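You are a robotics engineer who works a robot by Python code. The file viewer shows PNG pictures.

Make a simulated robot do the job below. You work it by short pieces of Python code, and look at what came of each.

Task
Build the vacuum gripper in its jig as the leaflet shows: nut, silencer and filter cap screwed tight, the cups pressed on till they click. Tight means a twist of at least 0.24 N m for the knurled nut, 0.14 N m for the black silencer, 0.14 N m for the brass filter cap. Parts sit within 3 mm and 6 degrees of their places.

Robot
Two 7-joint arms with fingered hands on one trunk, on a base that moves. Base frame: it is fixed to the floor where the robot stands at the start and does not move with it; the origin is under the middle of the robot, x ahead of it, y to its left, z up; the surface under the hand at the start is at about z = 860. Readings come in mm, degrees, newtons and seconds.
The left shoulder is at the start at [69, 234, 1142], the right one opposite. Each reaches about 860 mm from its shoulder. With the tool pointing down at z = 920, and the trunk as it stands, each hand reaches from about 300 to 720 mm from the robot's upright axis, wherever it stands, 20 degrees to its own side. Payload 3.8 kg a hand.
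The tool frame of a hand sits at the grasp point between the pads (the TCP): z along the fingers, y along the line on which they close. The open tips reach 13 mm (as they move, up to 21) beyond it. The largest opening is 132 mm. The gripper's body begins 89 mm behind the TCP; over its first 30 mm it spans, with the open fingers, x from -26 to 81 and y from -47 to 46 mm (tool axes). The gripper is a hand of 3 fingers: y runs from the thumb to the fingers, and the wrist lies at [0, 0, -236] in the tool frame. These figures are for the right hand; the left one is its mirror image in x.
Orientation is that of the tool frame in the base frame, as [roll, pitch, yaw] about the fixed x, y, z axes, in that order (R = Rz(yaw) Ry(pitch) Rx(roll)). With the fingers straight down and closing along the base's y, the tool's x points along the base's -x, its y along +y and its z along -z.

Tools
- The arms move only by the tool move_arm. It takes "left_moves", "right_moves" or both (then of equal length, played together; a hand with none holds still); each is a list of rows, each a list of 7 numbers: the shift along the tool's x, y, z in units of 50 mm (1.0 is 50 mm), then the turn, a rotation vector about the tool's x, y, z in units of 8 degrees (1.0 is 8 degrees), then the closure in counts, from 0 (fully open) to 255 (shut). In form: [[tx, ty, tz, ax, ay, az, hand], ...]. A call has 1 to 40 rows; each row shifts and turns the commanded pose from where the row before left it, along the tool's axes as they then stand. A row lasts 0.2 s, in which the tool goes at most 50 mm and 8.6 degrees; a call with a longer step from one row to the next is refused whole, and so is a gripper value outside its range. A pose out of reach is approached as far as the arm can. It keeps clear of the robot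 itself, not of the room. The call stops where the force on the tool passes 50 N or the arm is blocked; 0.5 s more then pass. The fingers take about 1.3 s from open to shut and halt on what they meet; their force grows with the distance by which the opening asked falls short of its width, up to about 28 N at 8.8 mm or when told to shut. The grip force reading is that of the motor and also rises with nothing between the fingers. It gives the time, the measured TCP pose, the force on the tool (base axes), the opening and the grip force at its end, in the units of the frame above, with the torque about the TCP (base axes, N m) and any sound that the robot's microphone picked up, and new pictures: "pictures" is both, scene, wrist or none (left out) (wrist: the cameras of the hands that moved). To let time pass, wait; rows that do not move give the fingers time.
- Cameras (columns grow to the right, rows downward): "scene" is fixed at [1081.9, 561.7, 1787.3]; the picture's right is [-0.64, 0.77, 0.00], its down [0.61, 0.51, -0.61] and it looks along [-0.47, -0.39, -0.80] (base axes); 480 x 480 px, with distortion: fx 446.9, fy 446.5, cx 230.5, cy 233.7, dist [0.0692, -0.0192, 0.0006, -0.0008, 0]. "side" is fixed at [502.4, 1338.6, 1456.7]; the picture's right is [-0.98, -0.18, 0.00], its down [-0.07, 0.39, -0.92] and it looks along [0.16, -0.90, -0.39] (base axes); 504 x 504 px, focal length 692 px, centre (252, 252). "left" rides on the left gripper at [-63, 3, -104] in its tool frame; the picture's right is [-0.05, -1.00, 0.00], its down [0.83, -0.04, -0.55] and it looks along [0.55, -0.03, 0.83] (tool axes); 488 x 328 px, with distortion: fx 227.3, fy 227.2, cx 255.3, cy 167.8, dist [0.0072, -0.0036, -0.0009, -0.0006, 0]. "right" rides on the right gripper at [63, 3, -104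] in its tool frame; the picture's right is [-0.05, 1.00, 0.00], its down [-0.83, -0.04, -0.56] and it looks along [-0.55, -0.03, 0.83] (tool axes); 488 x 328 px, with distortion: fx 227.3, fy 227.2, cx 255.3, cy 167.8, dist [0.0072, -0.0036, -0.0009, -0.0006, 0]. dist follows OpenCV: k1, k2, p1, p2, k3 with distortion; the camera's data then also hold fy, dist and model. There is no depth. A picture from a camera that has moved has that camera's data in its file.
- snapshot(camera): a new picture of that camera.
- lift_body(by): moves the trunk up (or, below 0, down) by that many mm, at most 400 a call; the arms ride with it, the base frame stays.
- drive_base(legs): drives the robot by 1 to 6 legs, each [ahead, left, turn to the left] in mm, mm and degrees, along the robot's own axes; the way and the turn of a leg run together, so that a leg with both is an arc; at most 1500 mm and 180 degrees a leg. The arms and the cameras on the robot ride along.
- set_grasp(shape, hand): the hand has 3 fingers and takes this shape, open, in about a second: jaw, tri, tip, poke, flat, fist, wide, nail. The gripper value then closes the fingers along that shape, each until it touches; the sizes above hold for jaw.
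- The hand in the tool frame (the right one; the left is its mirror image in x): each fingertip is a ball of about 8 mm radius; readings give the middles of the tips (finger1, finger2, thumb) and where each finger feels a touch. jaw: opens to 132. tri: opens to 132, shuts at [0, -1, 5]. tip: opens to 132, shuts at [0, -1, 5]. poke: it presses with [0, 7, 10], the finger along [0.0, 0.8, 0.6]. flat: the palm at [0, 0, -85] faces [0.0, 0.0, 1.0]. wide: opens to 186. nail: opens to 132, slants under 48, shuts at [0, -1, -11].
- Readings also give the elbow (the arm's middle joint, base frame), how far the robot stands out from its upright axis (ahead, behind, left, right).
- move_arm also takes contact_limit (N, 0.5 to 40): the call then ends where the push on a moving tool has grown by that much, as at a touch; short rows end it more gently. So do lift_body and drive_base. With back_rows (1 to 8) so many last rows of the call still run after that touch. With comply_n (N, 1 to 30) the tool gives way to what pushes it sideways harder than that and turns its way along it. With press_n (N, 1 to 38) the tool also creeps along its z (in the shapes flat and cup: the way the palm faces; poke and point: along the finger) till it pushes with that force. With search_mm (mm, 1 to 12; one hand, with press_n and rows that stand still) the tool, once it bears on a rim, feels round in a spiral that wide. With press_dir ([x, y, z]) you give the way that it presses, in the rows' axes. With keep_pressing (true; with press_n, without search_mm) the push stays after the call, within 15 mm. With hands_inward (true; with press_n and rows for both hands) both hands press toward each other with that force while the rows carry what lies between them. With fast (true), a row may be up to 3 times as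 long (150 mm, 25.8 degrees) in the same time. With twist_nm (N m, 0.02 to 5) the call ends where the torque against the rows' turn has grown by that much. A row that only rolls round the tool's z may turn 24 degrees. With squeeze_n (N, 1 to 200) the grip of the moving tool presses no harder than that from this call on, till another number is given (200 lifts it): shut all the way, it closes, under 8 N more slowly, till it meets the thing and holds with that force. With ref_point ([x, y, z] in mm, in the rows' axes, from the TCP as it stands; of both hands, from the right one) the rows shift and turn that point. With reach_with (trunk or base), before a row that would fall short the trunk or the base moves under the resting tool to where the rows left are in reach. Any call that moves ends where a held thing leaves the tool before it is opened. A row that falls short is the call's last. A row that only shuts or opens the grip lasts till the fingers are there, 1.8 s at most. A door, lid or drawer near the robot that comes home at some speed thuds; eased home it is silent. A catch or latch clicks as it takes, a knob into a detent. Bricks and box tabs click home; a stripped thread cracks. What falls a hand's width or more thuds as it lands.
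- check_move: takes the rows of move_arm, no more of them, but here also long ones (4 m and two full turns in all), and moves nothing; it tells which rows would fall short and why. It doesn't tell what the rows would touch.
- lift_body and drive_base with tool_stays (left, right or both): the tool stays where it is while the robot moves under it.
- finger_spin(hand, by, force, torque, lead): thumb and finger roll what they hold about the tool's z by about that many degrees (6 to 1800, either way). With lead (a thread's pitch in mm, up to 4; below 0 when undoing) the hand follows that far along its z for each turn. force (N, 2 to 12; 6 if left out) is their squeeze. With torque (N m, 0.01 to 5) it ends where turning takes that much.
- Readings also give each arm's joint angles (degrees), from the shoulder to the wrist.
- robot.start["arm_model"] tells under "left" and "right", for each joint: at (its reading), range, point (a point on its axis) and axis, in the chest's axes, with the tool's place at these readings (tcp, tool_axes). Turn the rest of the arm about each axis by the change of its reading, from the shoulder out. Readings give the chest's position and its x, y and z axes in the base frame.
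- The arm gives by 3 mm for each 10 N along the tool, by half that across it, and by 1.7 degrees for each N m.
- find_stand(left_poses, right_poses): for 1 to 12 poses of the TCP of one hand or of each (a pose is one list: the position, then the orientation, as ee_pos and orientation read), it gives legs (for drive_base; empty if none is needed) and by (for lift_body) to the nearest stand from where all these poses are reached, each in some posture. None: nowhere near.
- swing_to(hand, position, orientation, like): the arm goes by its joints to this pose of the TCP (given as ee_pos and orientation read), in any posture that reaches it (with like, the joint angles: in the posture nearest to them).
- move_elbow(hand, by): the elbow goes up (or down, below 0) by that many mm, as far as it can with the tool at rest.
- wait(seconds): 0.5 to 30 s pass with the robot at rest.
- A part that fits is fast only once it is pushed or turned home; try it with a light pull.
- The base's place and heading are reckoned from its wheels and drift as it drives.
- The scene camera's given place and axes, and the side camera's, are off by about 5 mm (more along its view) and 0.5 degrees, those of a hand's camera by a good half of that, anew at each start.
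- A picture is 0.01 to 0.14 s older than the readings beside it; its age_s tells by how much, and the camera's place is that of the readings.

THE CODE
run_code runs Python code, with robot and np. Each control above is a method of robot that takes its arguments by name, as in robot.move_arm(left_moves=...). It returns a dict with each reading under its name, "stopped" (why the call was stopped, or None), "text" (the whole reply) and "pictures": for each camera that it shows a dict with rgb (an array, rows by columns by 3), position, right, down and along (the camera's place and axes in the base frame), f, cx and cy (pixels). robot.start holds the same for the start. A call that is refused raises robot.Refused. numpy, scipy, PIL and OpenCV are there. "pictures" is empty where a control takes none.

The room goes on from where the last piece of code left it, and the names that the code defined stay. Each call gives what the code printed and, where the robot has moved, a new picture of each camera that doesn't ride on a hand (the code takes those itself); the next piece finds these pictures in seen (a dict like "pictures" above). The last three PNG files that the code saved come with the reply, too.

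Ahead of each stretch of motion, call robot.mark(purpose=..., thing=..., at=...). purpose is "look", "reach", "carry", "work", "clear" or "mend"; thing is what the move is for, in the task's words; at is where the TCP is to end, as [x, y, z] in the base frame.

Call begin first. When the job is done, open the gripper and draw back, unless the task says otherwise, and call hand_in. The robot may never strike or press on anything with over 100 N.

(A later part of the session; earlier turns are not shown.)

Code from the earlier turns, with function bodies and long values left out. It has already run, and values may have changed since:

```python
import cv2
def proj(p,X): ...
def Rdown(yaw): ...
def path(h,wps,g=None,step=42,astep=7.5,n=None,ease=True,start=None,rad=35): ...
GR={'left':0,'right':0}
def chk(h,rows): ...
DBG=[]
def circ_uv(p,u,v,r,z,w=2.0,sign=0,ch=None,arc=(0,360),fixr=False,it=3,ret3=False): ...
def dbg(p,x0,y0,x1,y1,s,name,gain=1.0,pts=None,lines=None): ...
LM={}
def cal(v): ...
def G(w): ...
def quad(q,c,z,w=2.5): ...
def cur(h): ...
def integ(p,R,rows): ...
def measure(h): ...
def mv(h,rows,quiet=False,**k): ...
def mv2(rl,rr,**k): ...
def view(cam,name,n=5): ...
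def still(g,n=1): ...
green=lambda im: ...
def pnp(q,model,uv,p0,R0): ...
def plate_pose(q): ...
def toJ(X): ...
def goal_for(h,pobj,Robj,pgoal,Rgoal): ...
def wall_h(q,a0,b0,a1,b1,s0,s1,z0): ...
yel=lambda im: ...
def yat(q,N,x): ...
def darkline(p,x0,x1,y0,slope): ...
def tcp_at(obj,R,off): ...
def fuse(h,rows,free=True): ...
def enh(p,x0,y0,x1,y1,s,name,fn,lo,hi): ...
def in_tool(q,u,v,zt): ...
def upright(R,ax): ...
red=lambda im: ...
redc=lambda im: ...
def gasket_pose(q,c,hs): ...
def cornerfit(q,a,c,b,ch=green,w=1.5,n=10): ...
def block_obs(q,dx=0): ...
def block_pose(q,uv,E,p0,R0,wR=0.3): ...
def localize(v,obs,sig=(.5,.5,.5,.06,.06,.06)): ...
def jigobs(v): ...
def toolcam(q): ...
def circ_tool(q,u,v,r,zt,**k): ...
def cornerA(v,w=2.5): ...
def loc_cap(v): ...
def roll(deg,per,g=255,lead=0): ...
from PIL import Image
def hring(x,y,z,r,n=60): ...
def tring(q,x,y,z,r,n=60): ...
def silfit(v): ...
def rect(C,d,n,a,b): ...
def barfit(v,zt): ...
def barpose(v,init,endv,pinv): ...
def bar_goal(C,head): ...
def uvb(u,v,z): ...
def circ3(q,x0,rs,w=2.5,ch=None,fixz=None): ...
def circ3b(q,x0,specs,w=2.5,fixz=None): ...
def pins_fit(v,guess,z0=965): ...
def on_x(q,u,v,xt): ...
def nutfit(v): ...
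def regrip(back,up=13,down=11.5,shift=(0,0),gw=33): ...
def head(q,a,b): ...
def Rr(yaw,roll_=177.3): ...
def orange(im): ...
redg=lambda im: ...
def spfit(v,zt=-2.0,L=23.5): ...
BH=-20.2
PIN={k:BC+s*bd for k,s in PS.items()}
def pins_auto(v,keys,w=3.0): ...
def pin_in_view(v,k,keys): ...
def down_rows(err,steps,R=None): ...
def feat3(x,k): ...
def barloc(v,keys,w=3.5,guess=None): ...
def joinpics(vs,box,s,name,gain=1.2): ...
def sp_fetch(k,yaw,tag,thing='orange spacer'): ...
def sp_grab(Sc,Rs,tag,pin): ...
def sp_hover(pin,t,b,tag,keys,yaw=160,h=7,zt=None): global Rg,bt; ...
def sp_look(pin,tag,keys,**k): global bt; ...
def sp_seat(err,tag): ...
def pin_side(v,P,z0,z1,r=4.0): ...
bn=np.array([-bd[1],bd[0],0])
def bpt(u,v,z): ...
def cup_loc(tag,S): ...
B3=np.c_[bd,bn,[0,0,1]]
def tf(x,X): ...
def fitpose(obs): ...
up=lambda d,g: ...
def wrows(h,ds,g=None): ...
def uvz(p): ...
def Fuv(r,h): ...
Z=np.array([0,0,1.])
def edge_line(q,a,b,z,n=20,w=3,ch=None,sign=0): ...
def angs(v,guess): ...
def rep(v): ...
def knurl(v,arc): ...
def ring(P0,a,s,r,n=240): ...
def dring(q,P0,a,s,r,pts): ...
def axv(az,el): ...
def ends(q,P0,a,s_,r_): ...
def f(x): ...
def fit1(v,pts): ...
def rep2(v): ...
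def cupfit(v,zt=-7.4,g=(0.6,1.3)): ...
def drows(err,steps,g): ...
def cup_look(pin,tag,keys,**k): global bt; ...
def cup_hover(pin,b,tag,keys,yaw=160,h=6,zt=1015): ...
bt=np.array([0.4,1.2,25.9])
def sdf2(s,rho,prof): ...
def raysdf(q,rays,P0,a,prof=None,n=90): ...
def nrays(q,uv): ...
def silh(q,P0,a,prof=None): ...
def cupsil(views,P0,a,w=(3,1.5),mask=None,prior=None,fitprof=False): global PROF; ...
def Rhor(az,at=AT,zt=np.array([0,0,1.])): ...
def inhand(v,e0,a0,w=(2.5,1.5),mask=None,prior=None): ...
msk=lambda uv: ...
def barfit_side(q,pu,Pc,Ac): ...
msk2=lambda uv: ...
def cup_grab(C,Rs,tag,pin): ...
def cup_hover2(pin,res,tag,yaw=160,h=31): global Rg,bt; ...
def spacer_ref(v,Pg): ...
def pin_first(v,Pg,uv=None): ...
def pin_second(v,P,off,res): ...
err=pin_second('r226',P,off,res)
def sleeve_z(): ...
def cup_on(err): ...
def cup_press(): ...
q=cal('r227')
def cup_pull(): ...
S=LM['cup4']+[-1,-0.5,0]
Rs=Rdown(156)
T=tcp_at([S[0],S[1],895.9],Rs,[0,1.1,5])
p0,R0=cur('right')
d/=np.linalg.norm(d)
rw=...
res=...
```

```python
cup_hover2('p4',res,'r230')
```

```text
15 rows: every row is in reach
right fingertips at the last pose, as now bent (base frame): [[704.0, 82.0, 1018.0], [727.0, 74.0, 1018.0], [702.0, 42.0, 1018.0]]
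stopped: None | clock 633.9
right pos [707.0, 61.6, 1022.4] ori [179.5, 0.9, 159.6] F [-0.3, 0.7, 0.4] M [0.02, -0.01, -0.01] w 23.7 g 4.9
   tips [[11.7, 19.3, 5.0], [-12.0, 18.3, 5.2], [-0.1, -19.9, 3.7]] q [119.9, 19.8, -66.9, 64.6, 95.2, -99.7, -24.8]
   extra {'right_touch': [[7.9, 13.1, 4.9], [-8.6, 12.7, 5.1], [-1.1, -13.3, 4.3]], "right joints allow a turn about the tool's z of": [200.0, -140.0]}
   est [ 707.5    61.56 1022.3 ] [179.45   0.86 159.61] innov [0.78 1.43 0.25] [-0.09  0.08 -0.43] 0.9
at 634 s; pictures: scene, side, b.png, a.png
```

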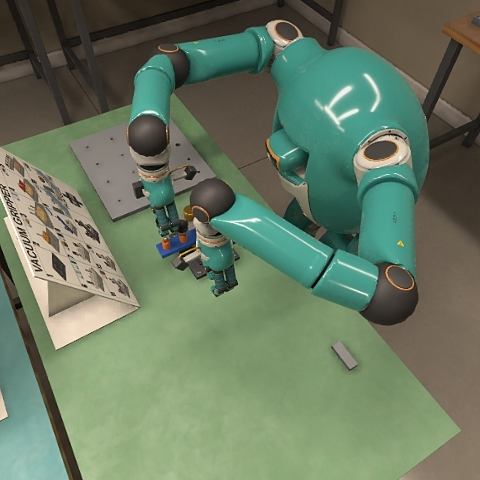

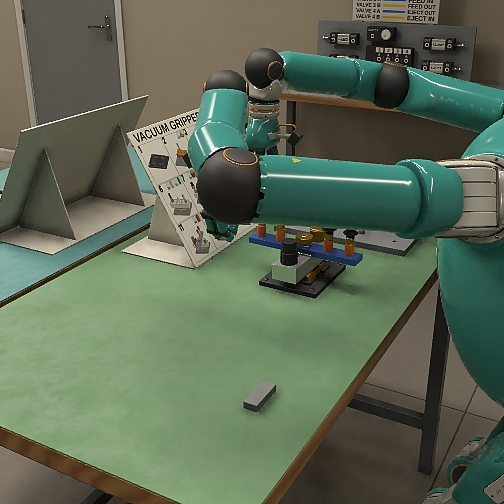

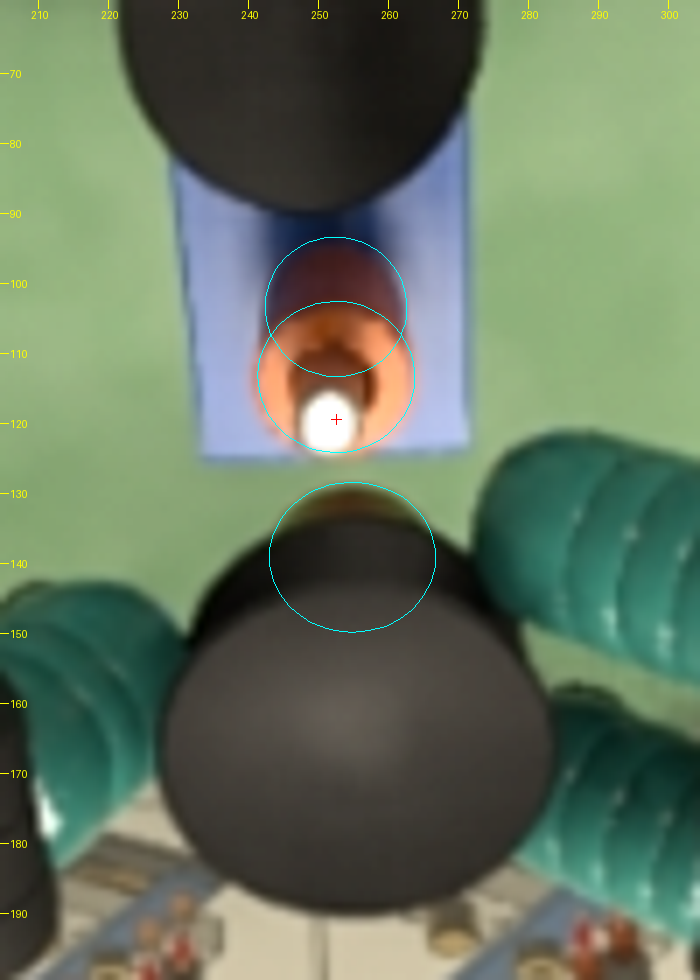

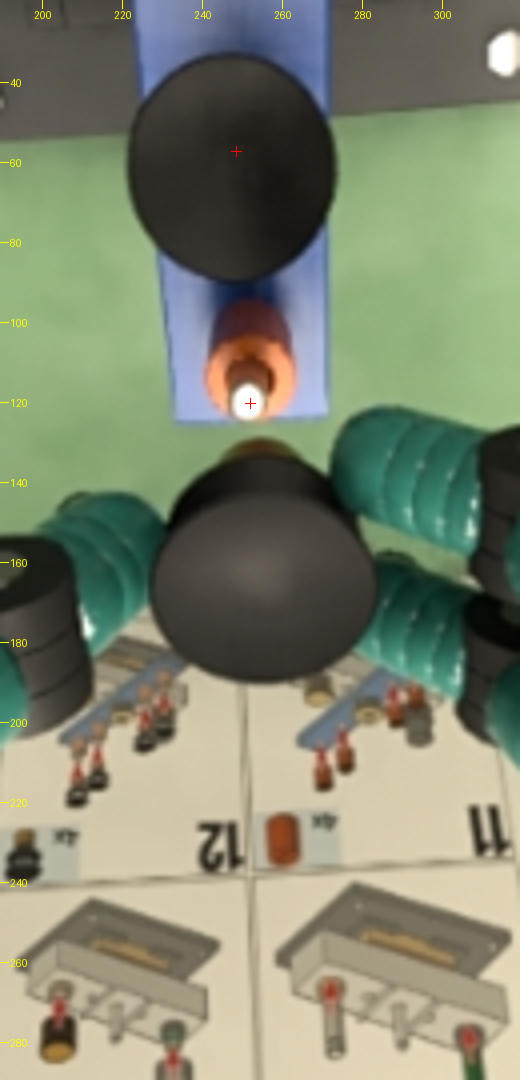

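```python
DBG.clear();P,off,err=pin_first('r230',PIN['p4'],(251.3,120))
def lipref(v):
    q=cal(v);u=proj(q,[*PIN['p3'][:2],987.3])[0];c=circ_uv(q,u[0],u[1],14.85,987.3,w=5,sign=1,ret3=True,arc=(BH-130,BH+130));print('lip',uvz(c[0]),round(c[1],2),round(c[2],2));return c[0]
L1=lipref('r230');off2=(P-L1)*[1,1,0];print((B3.T@off2).round(2))
h=-err[2]-3
mv('right',drows(err,[h*.3,h*.4,h*.22,h*.08],GR['right']),quiet=True)
err=pin_second('r231',P,off,res)
L2=lipref('r231');q=cal('r231');T_,R=q['tp'];P2=L2+off2;P2[2]=P[2];err2=P2-T_-R.apply(bt);print('err by lip',(B3.T@err2).round(2))
o=pin_side('r231',P2-off,940,952,r=8.9);print((B3.T@o).round(2))
dbg(q,205,25,305,195,6,'a.png',1.5,pts=[proj(q,P2)[0]])
```

```text
pin [ 94.7  -0.5 965.5] pin - spacer [-0.18 -0.52  0.  ] err [  0.35  -2.25 -31.42]
lip [ 51.5  -0.3 987.3] 14.88 0.09
[43.2  -0.25  0.  ]
pin [ 94.8   0.1 965.5] err [-1.    0.97 -2.56]
lip [ 51.4   0.4 987.3] 14.89 0.09
err by lip [-1.16  0.96 -2.56]
side offsets [-0.32  0.03]
[-0.   -0.14  0.  ]
at 635 s; pictures: scene, side, b.png, a.png
```

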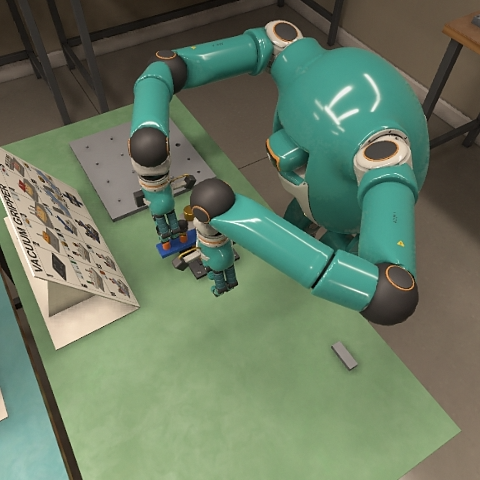

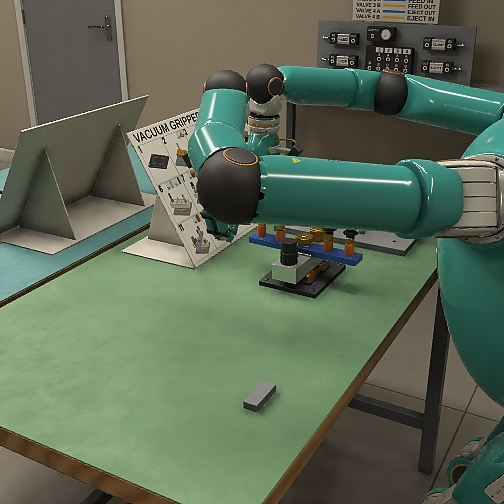

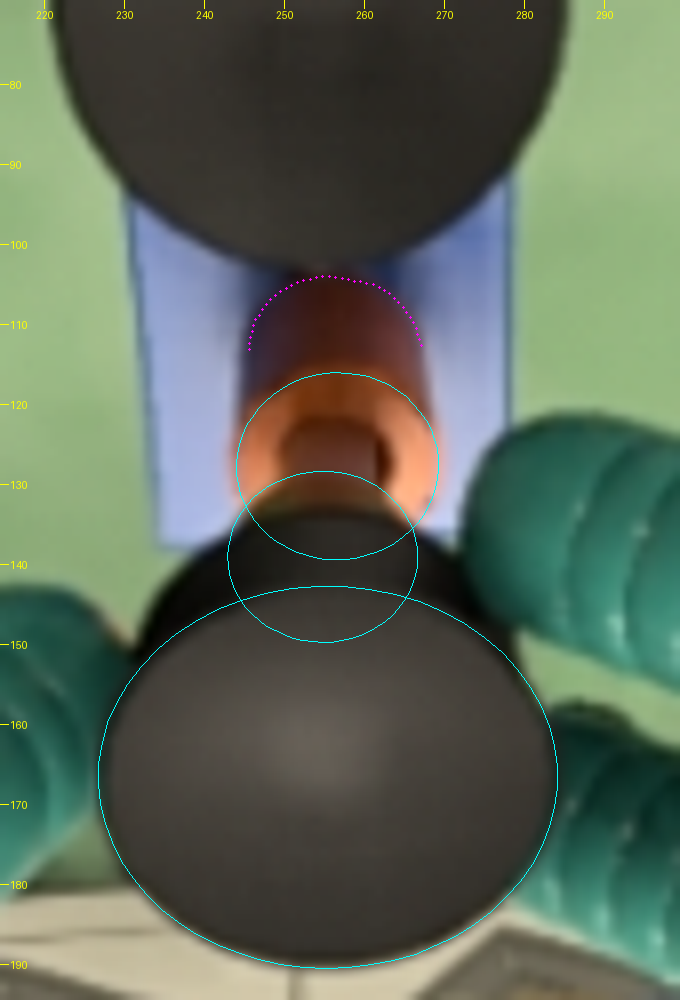

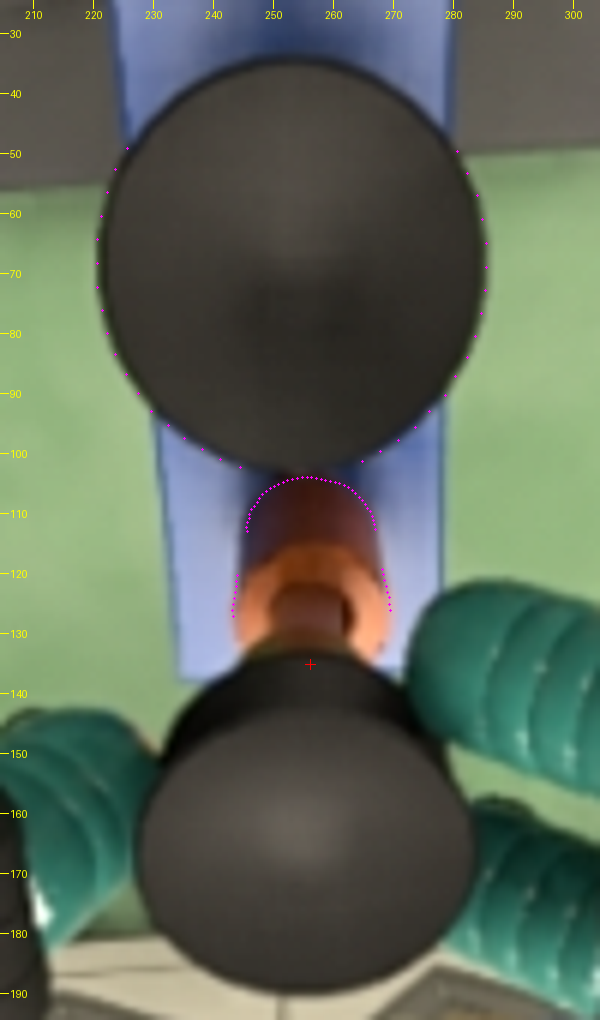

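```python
e=(err+err2)/2-bn*0.1
if cup_on(e): r=cup_press()
view('right','r232',4);q=cal('r232');DBG.clear()
dbg(q,215,70,300,195,8,'b.png',1.5,lines=[proj(q,tring(q,*res[2],7.6)),proj(q,tring(q,*res[0],14.85))])
view('side','d231',6);joinpics(['d230','d231'],(240,210,330,290),7,'a.png',1.4)
```

```text
[-0.1 -0.4 -0.5] sleeve z 957.1 None None
[-0.6 -0.4 -0.6] sleeve z 954.7 None None
[-0.6 -1.   2.2] sleeve z 954.0 None None
[-0.6 -0.1  2.5] sleeve z 953.6 None None
[0.3 0.3 2.8] sleeve z 952.9 snap None
at 639 s; pictures: scene, side, b.png, a.png
```

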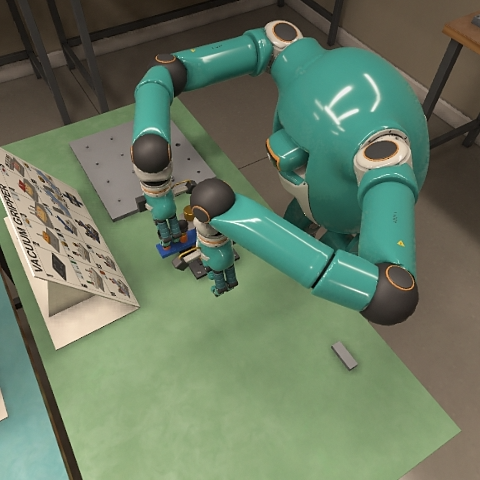

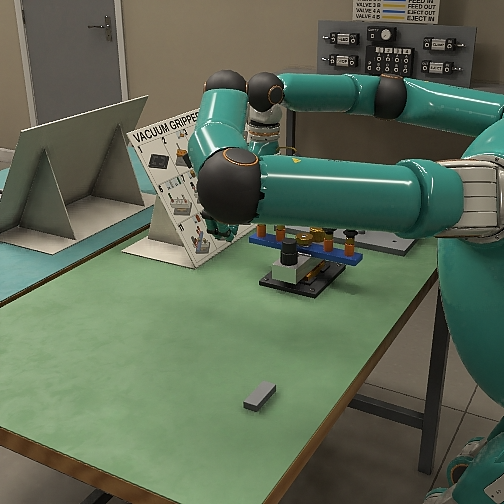

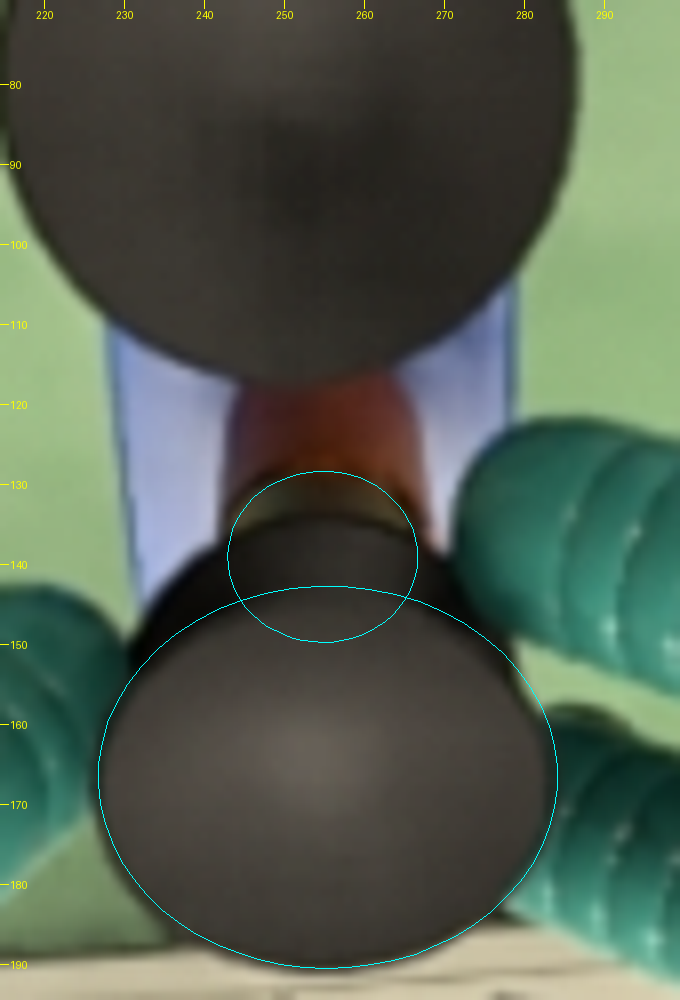

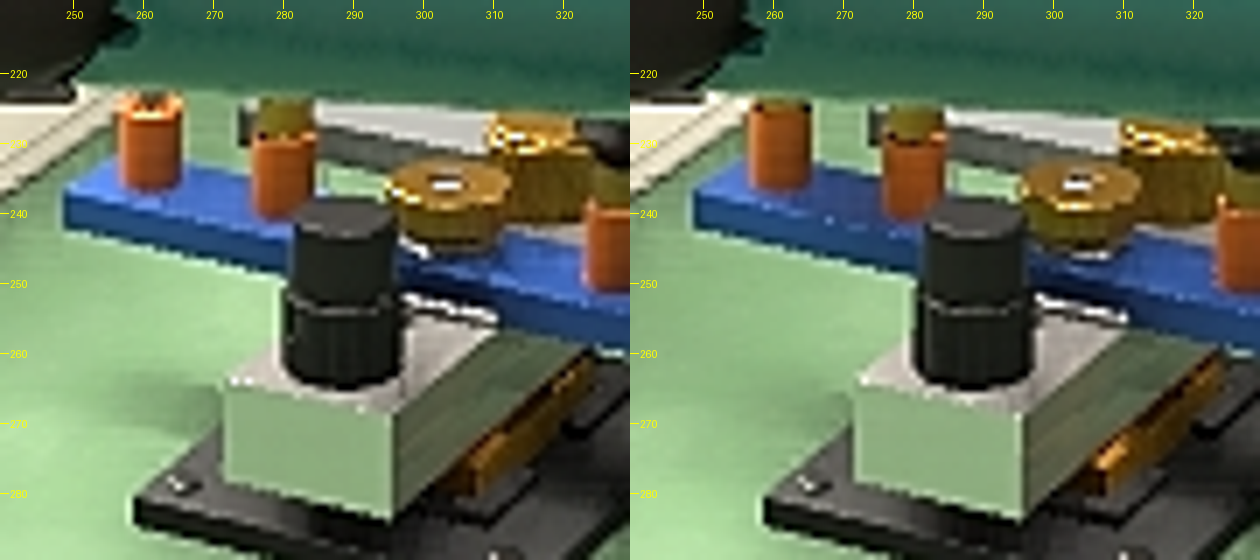

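```python
r=cup_pull()
view('side','d232',6);DBG.clear();joinpics(['d231','d232'],(240,210,330,290),7,'a.png',1.4)
```

```text
[-0.55, -0.2, -3.22] [0.2, 0.9, -3.3] 953.8 None
at 641 s; pictures: scene, side, a.png
```

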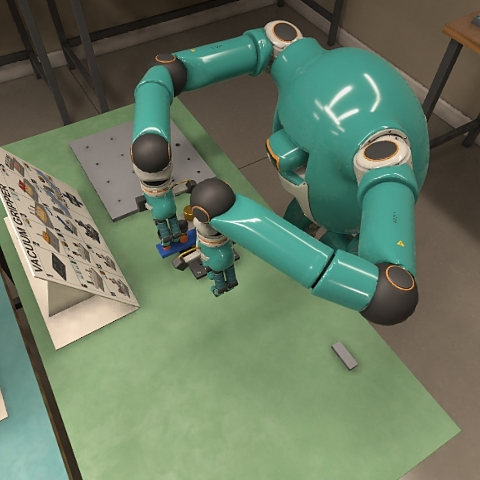

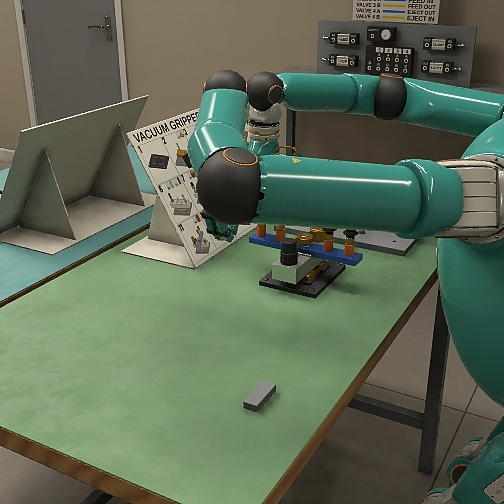

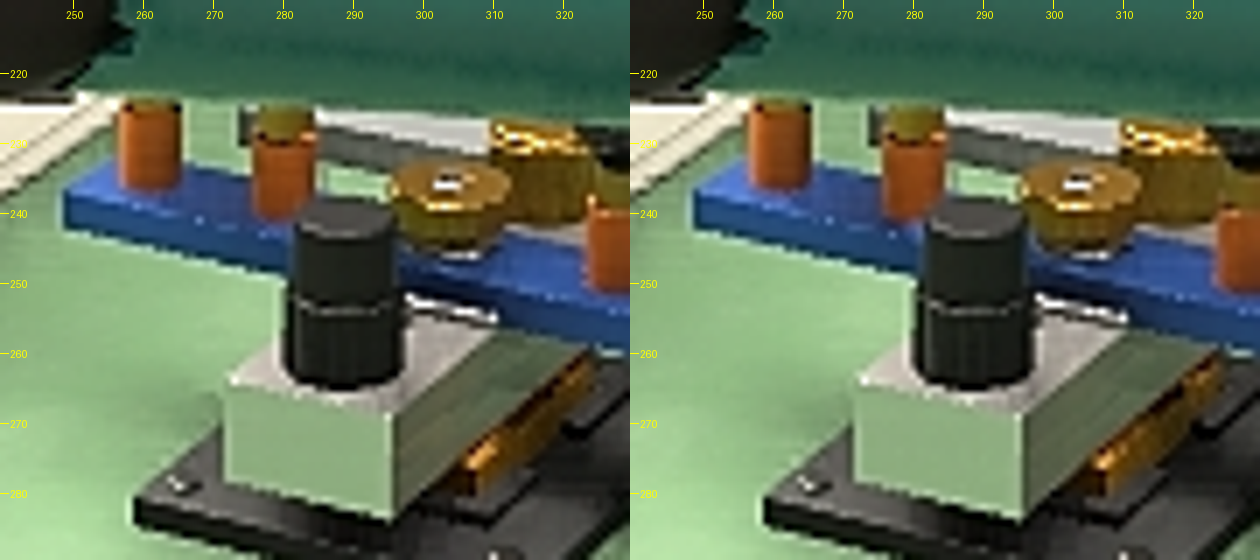

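```python
ER=bpt(-100,-150,1075);EL=np.array([715,420,1100.])
robot.mark(purpose='clear',thing='finished vacuum gripper',at=list(ER))
mv('right',drows([0,0],[1.2],G(38)),quiet=True)
p0,R0=cur('right')
rr=path('right',[([p0[0],p0[1],1035],R0),(ER,Rdown(160))],g=G(90),rad=22)
for w in rr[:2]: w[6]=G(40)
rl=path('left',[(EL,Rdown(160))],g=G(90),n=len(rr))
t=robot.check_move(left_moves=rl,right_moves=rr)['text'];print(t)
if t.count('fall short')==0:
    mv2(rl,rr)
    view('right','r233',8);view('side','d233',8);view('scene','s215',8);DBG.clear()
    dbg(cal('d233'),235,190,380,305,7,'a.png',1.3)
    dbg(cal('s215'),140,180,265,290,8,'b.png',1.2)
    dbg(cal('r233'),270,40,488,260,5,'c.png',1.1)
```

```text
every row is in reach
left fingertips at the last pose, as now bent (base frame): [[731.0, 429.0, 1095.0], [708.0, 437.0, 1095.0], [709.0, 405.0, 1096.0]]
right fingertips at the last pose, as now bent (base frame): [[470.0, 14.0, 1071.0], [493.0, 6.0, 1071.0], [464.0, -40.0, 1072.0]]
stopped: None | clock 644.4
left pos [713.8, 418.6, 1100.2] ori [179.9, 0.0, 160.1] F [1.2, 1.0, 0.1] M [0.01, 0.05, -0.03] w 89.8 g 0.1
   tips [[-11.5, 52.8, 5.8], [11.4, 53.2, 6.3], [0.2, -53.7, 4.9]] q [90.8, 114.5, -46.8, 113.2, -62.3, 104.7, -53.2]
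right pos [474.1, -15.8, 1075.3] ori [180.0, -0.1, 160.2] F [0.8, 0.4, 0.1] M [0.01, -0.01, 0.01] w 86.5 g 0.0
   tips [[12.3, 53.0, 4.5], [-11.9, 52.9, 5.0], [0.0, -53.3, 4.1]] q [118.4, 56.0, -57.6, 123.0, 117.1, -100.4, 1.5]
   extra {"left joints allow a turn about the tool's z of": [120.0, -220.0], "right joints allow a turn about the tool's z of": [190.0, -180.0]}
left est [ 713.54  419.09 1100.22] [179.83   0.01 160.14] innov [-1.62 -1.01  0.24] [ 0.17 -0.07  0.16] 0.9
right est [ 473.88  -15.63 1075.01] [179.94  -0.07 160.23] innov [ 0.43 -2.79  0.01] [0.08 0.04 0.23] 1.0
at 644 s; pictures: scene, side, a.png, b.png, c.png
```

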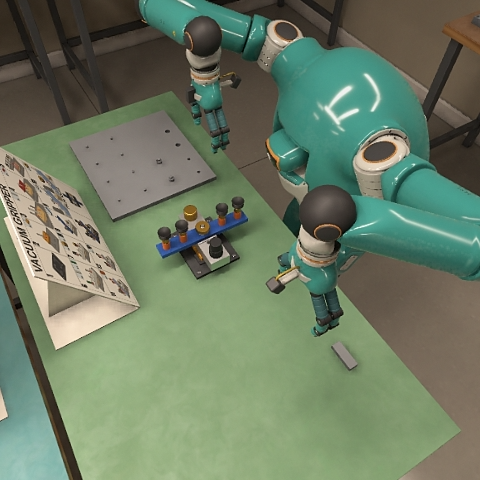

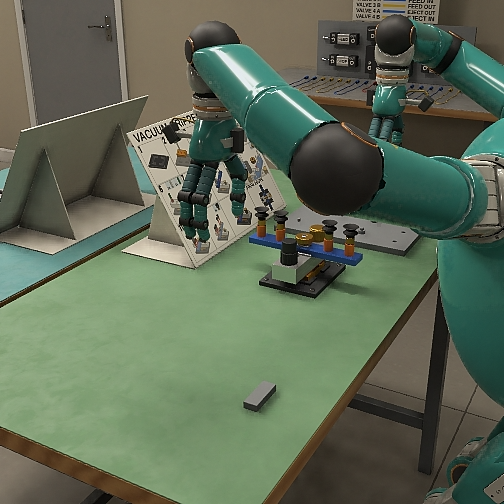

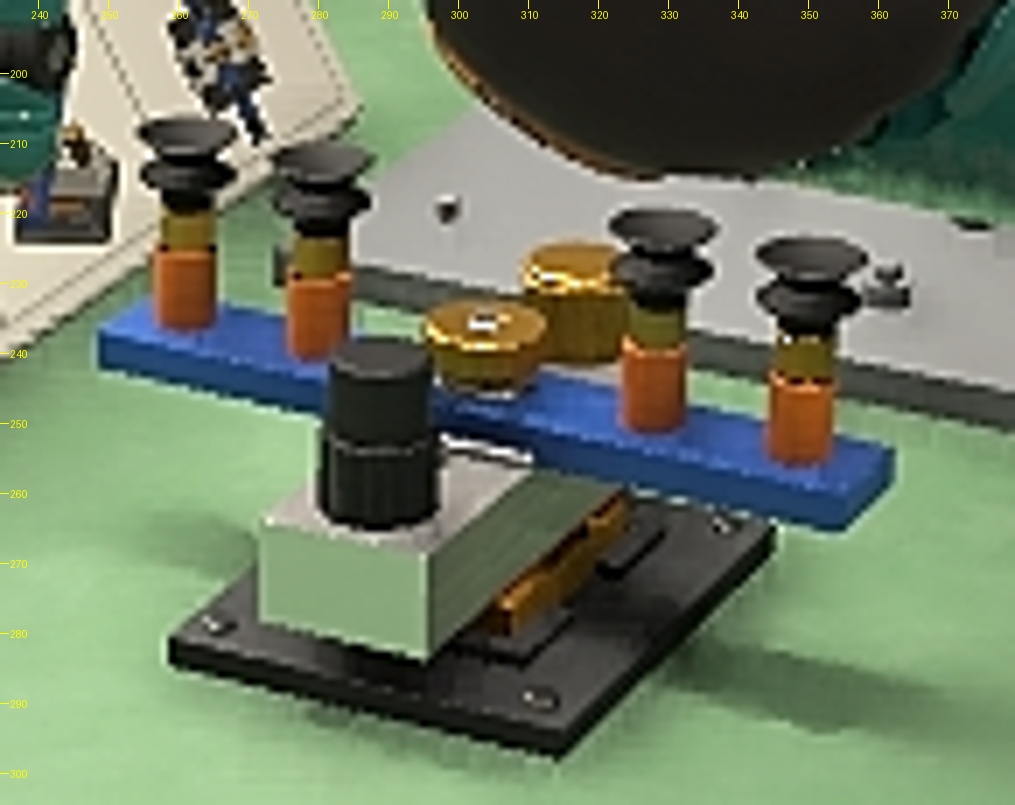

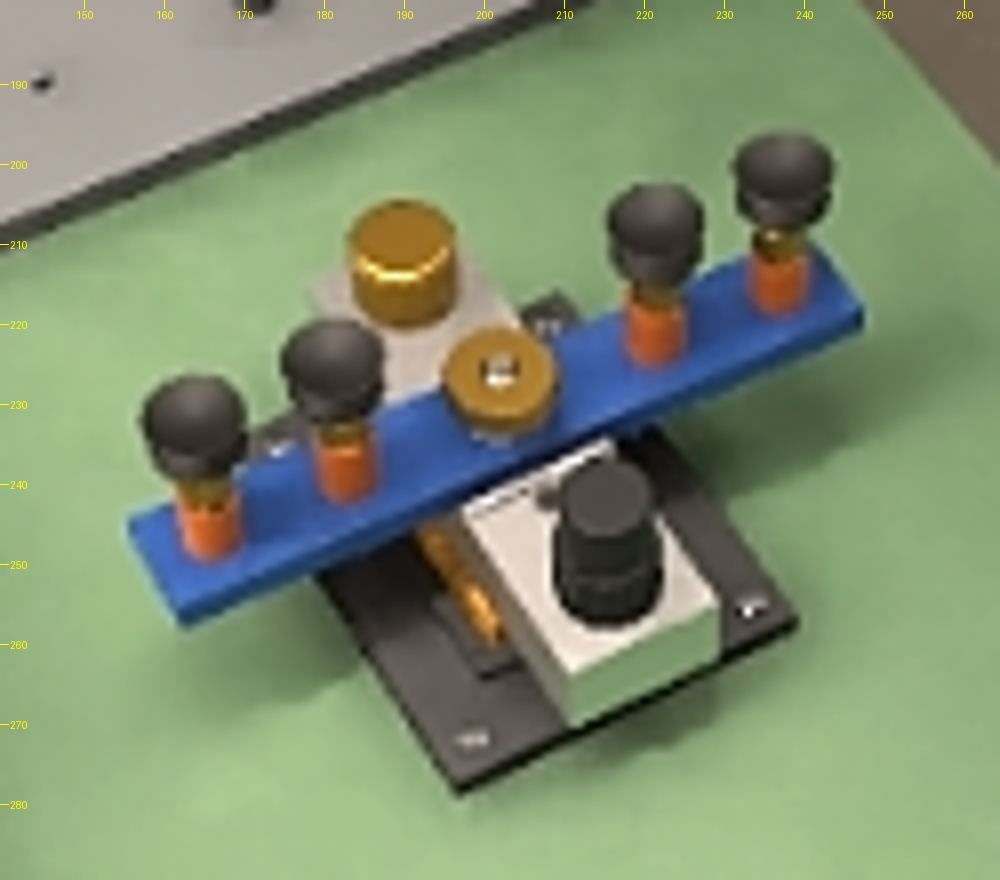

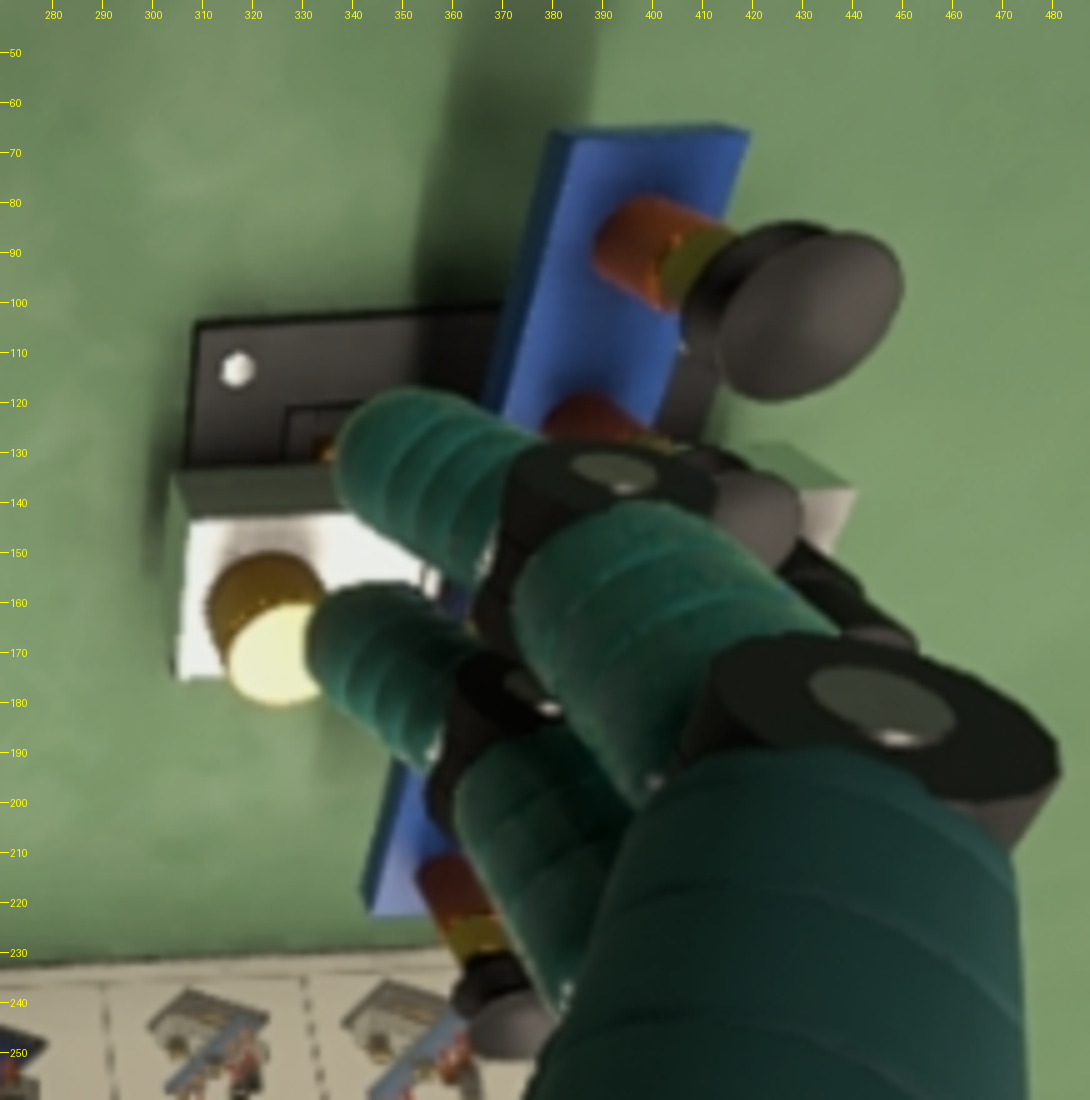

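```python
DBG.clear()
joinpics(['l201','l221'],(300,205,360,270),9,'a.png',1.2)
joinpics(['l215','l229'],(365,70,488,190),5,'b.png',1.2)
ims=[]
for v,box in(('l201',(140,195,200,260)),('l221',(140,198,200,263)),('l215',(70,10,170,130)),('l229',(60,10,160,130))):
    dbg(cal(v),*box,8 if v in('l201','l221') else 4,'c.png',2.6);ims.append(Image.open('c.png').copy())
W=Image.new('RGB',(sum(i.width for i in ims),520));x_=0
for i in ims: W.paste(i,(x_,0));x_+=i.width
W.save('c.png')
A=cal('d200')['rgb'].astype(np.float32).mean(2)[258:300,255:345];Bm=cal('d233')['rgb'].astype(np.float32).mean(2)[258:300,255:345]
print('shift of block/jig region in side view, px',cv2.phaseCorrelate(A[0:28,12:55].copy(),Bm[0:28,12:55].copy())[0])
```

```text
shift of block/jig region in side view, px (0.49421856213221105, -0.09773011217806093)
at 644 s; pictures: a.png, b.png, c.png
```

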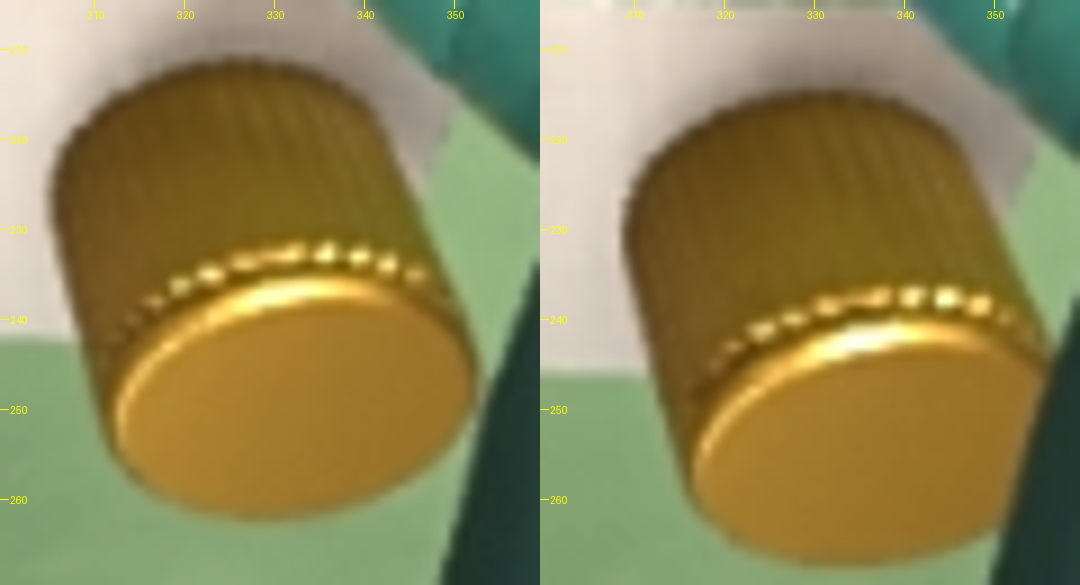

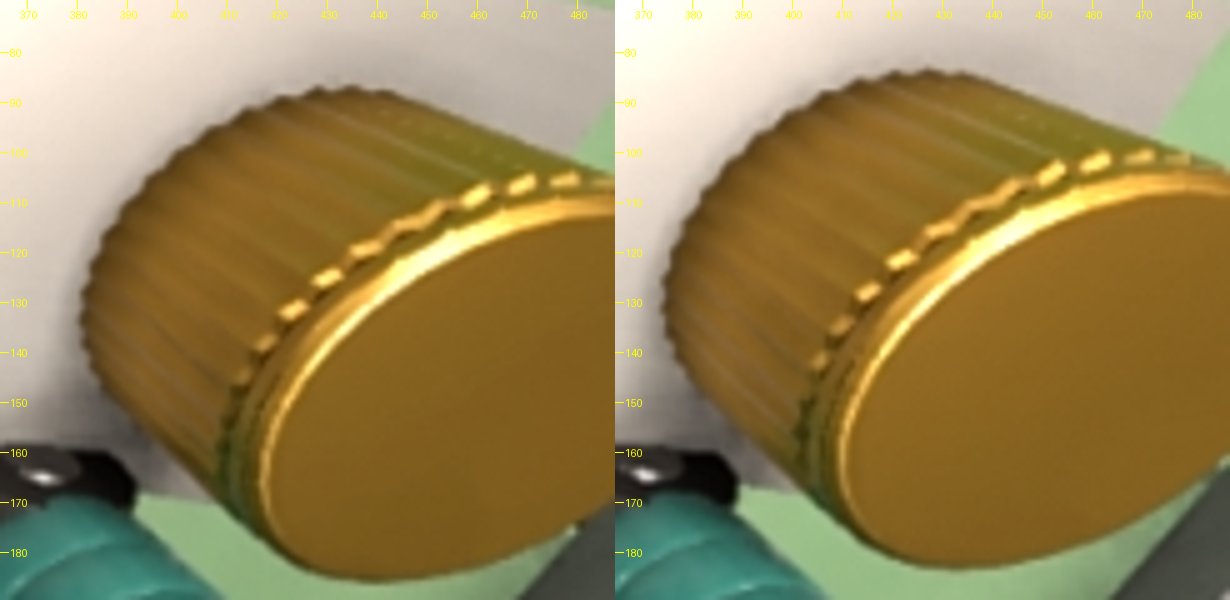

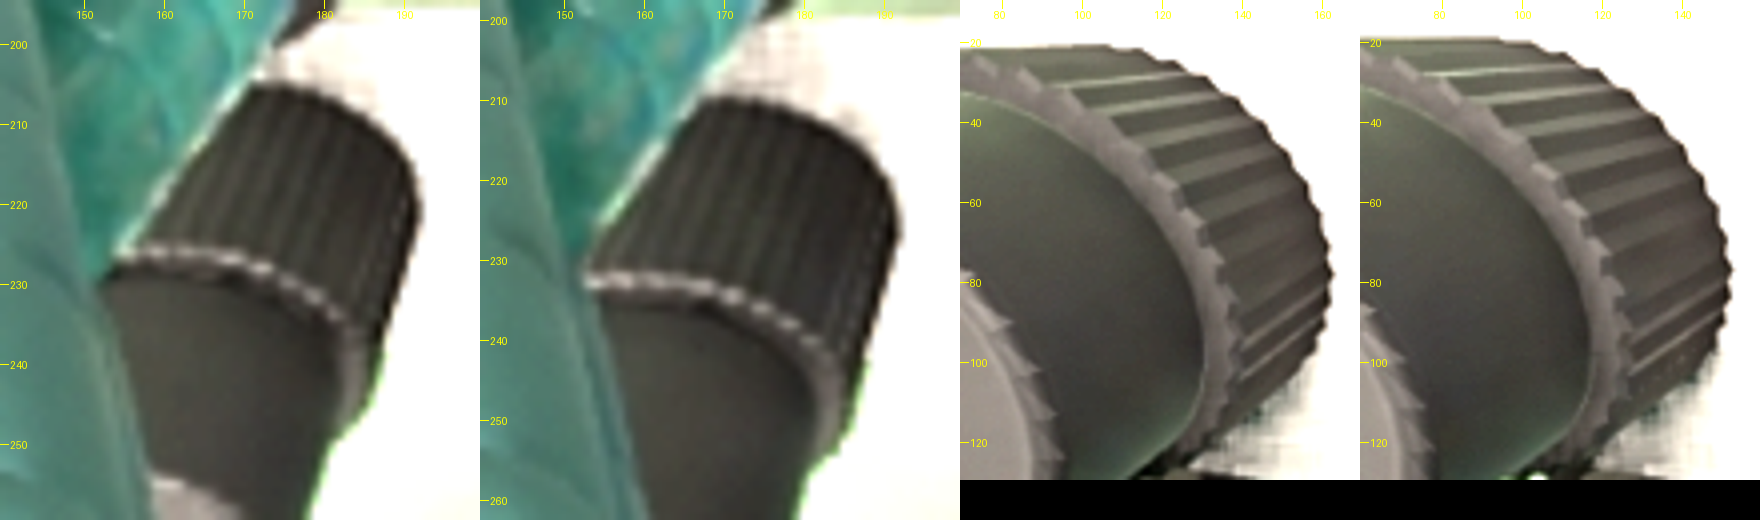

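Request:
hand_in()

```text
Handed in.
```

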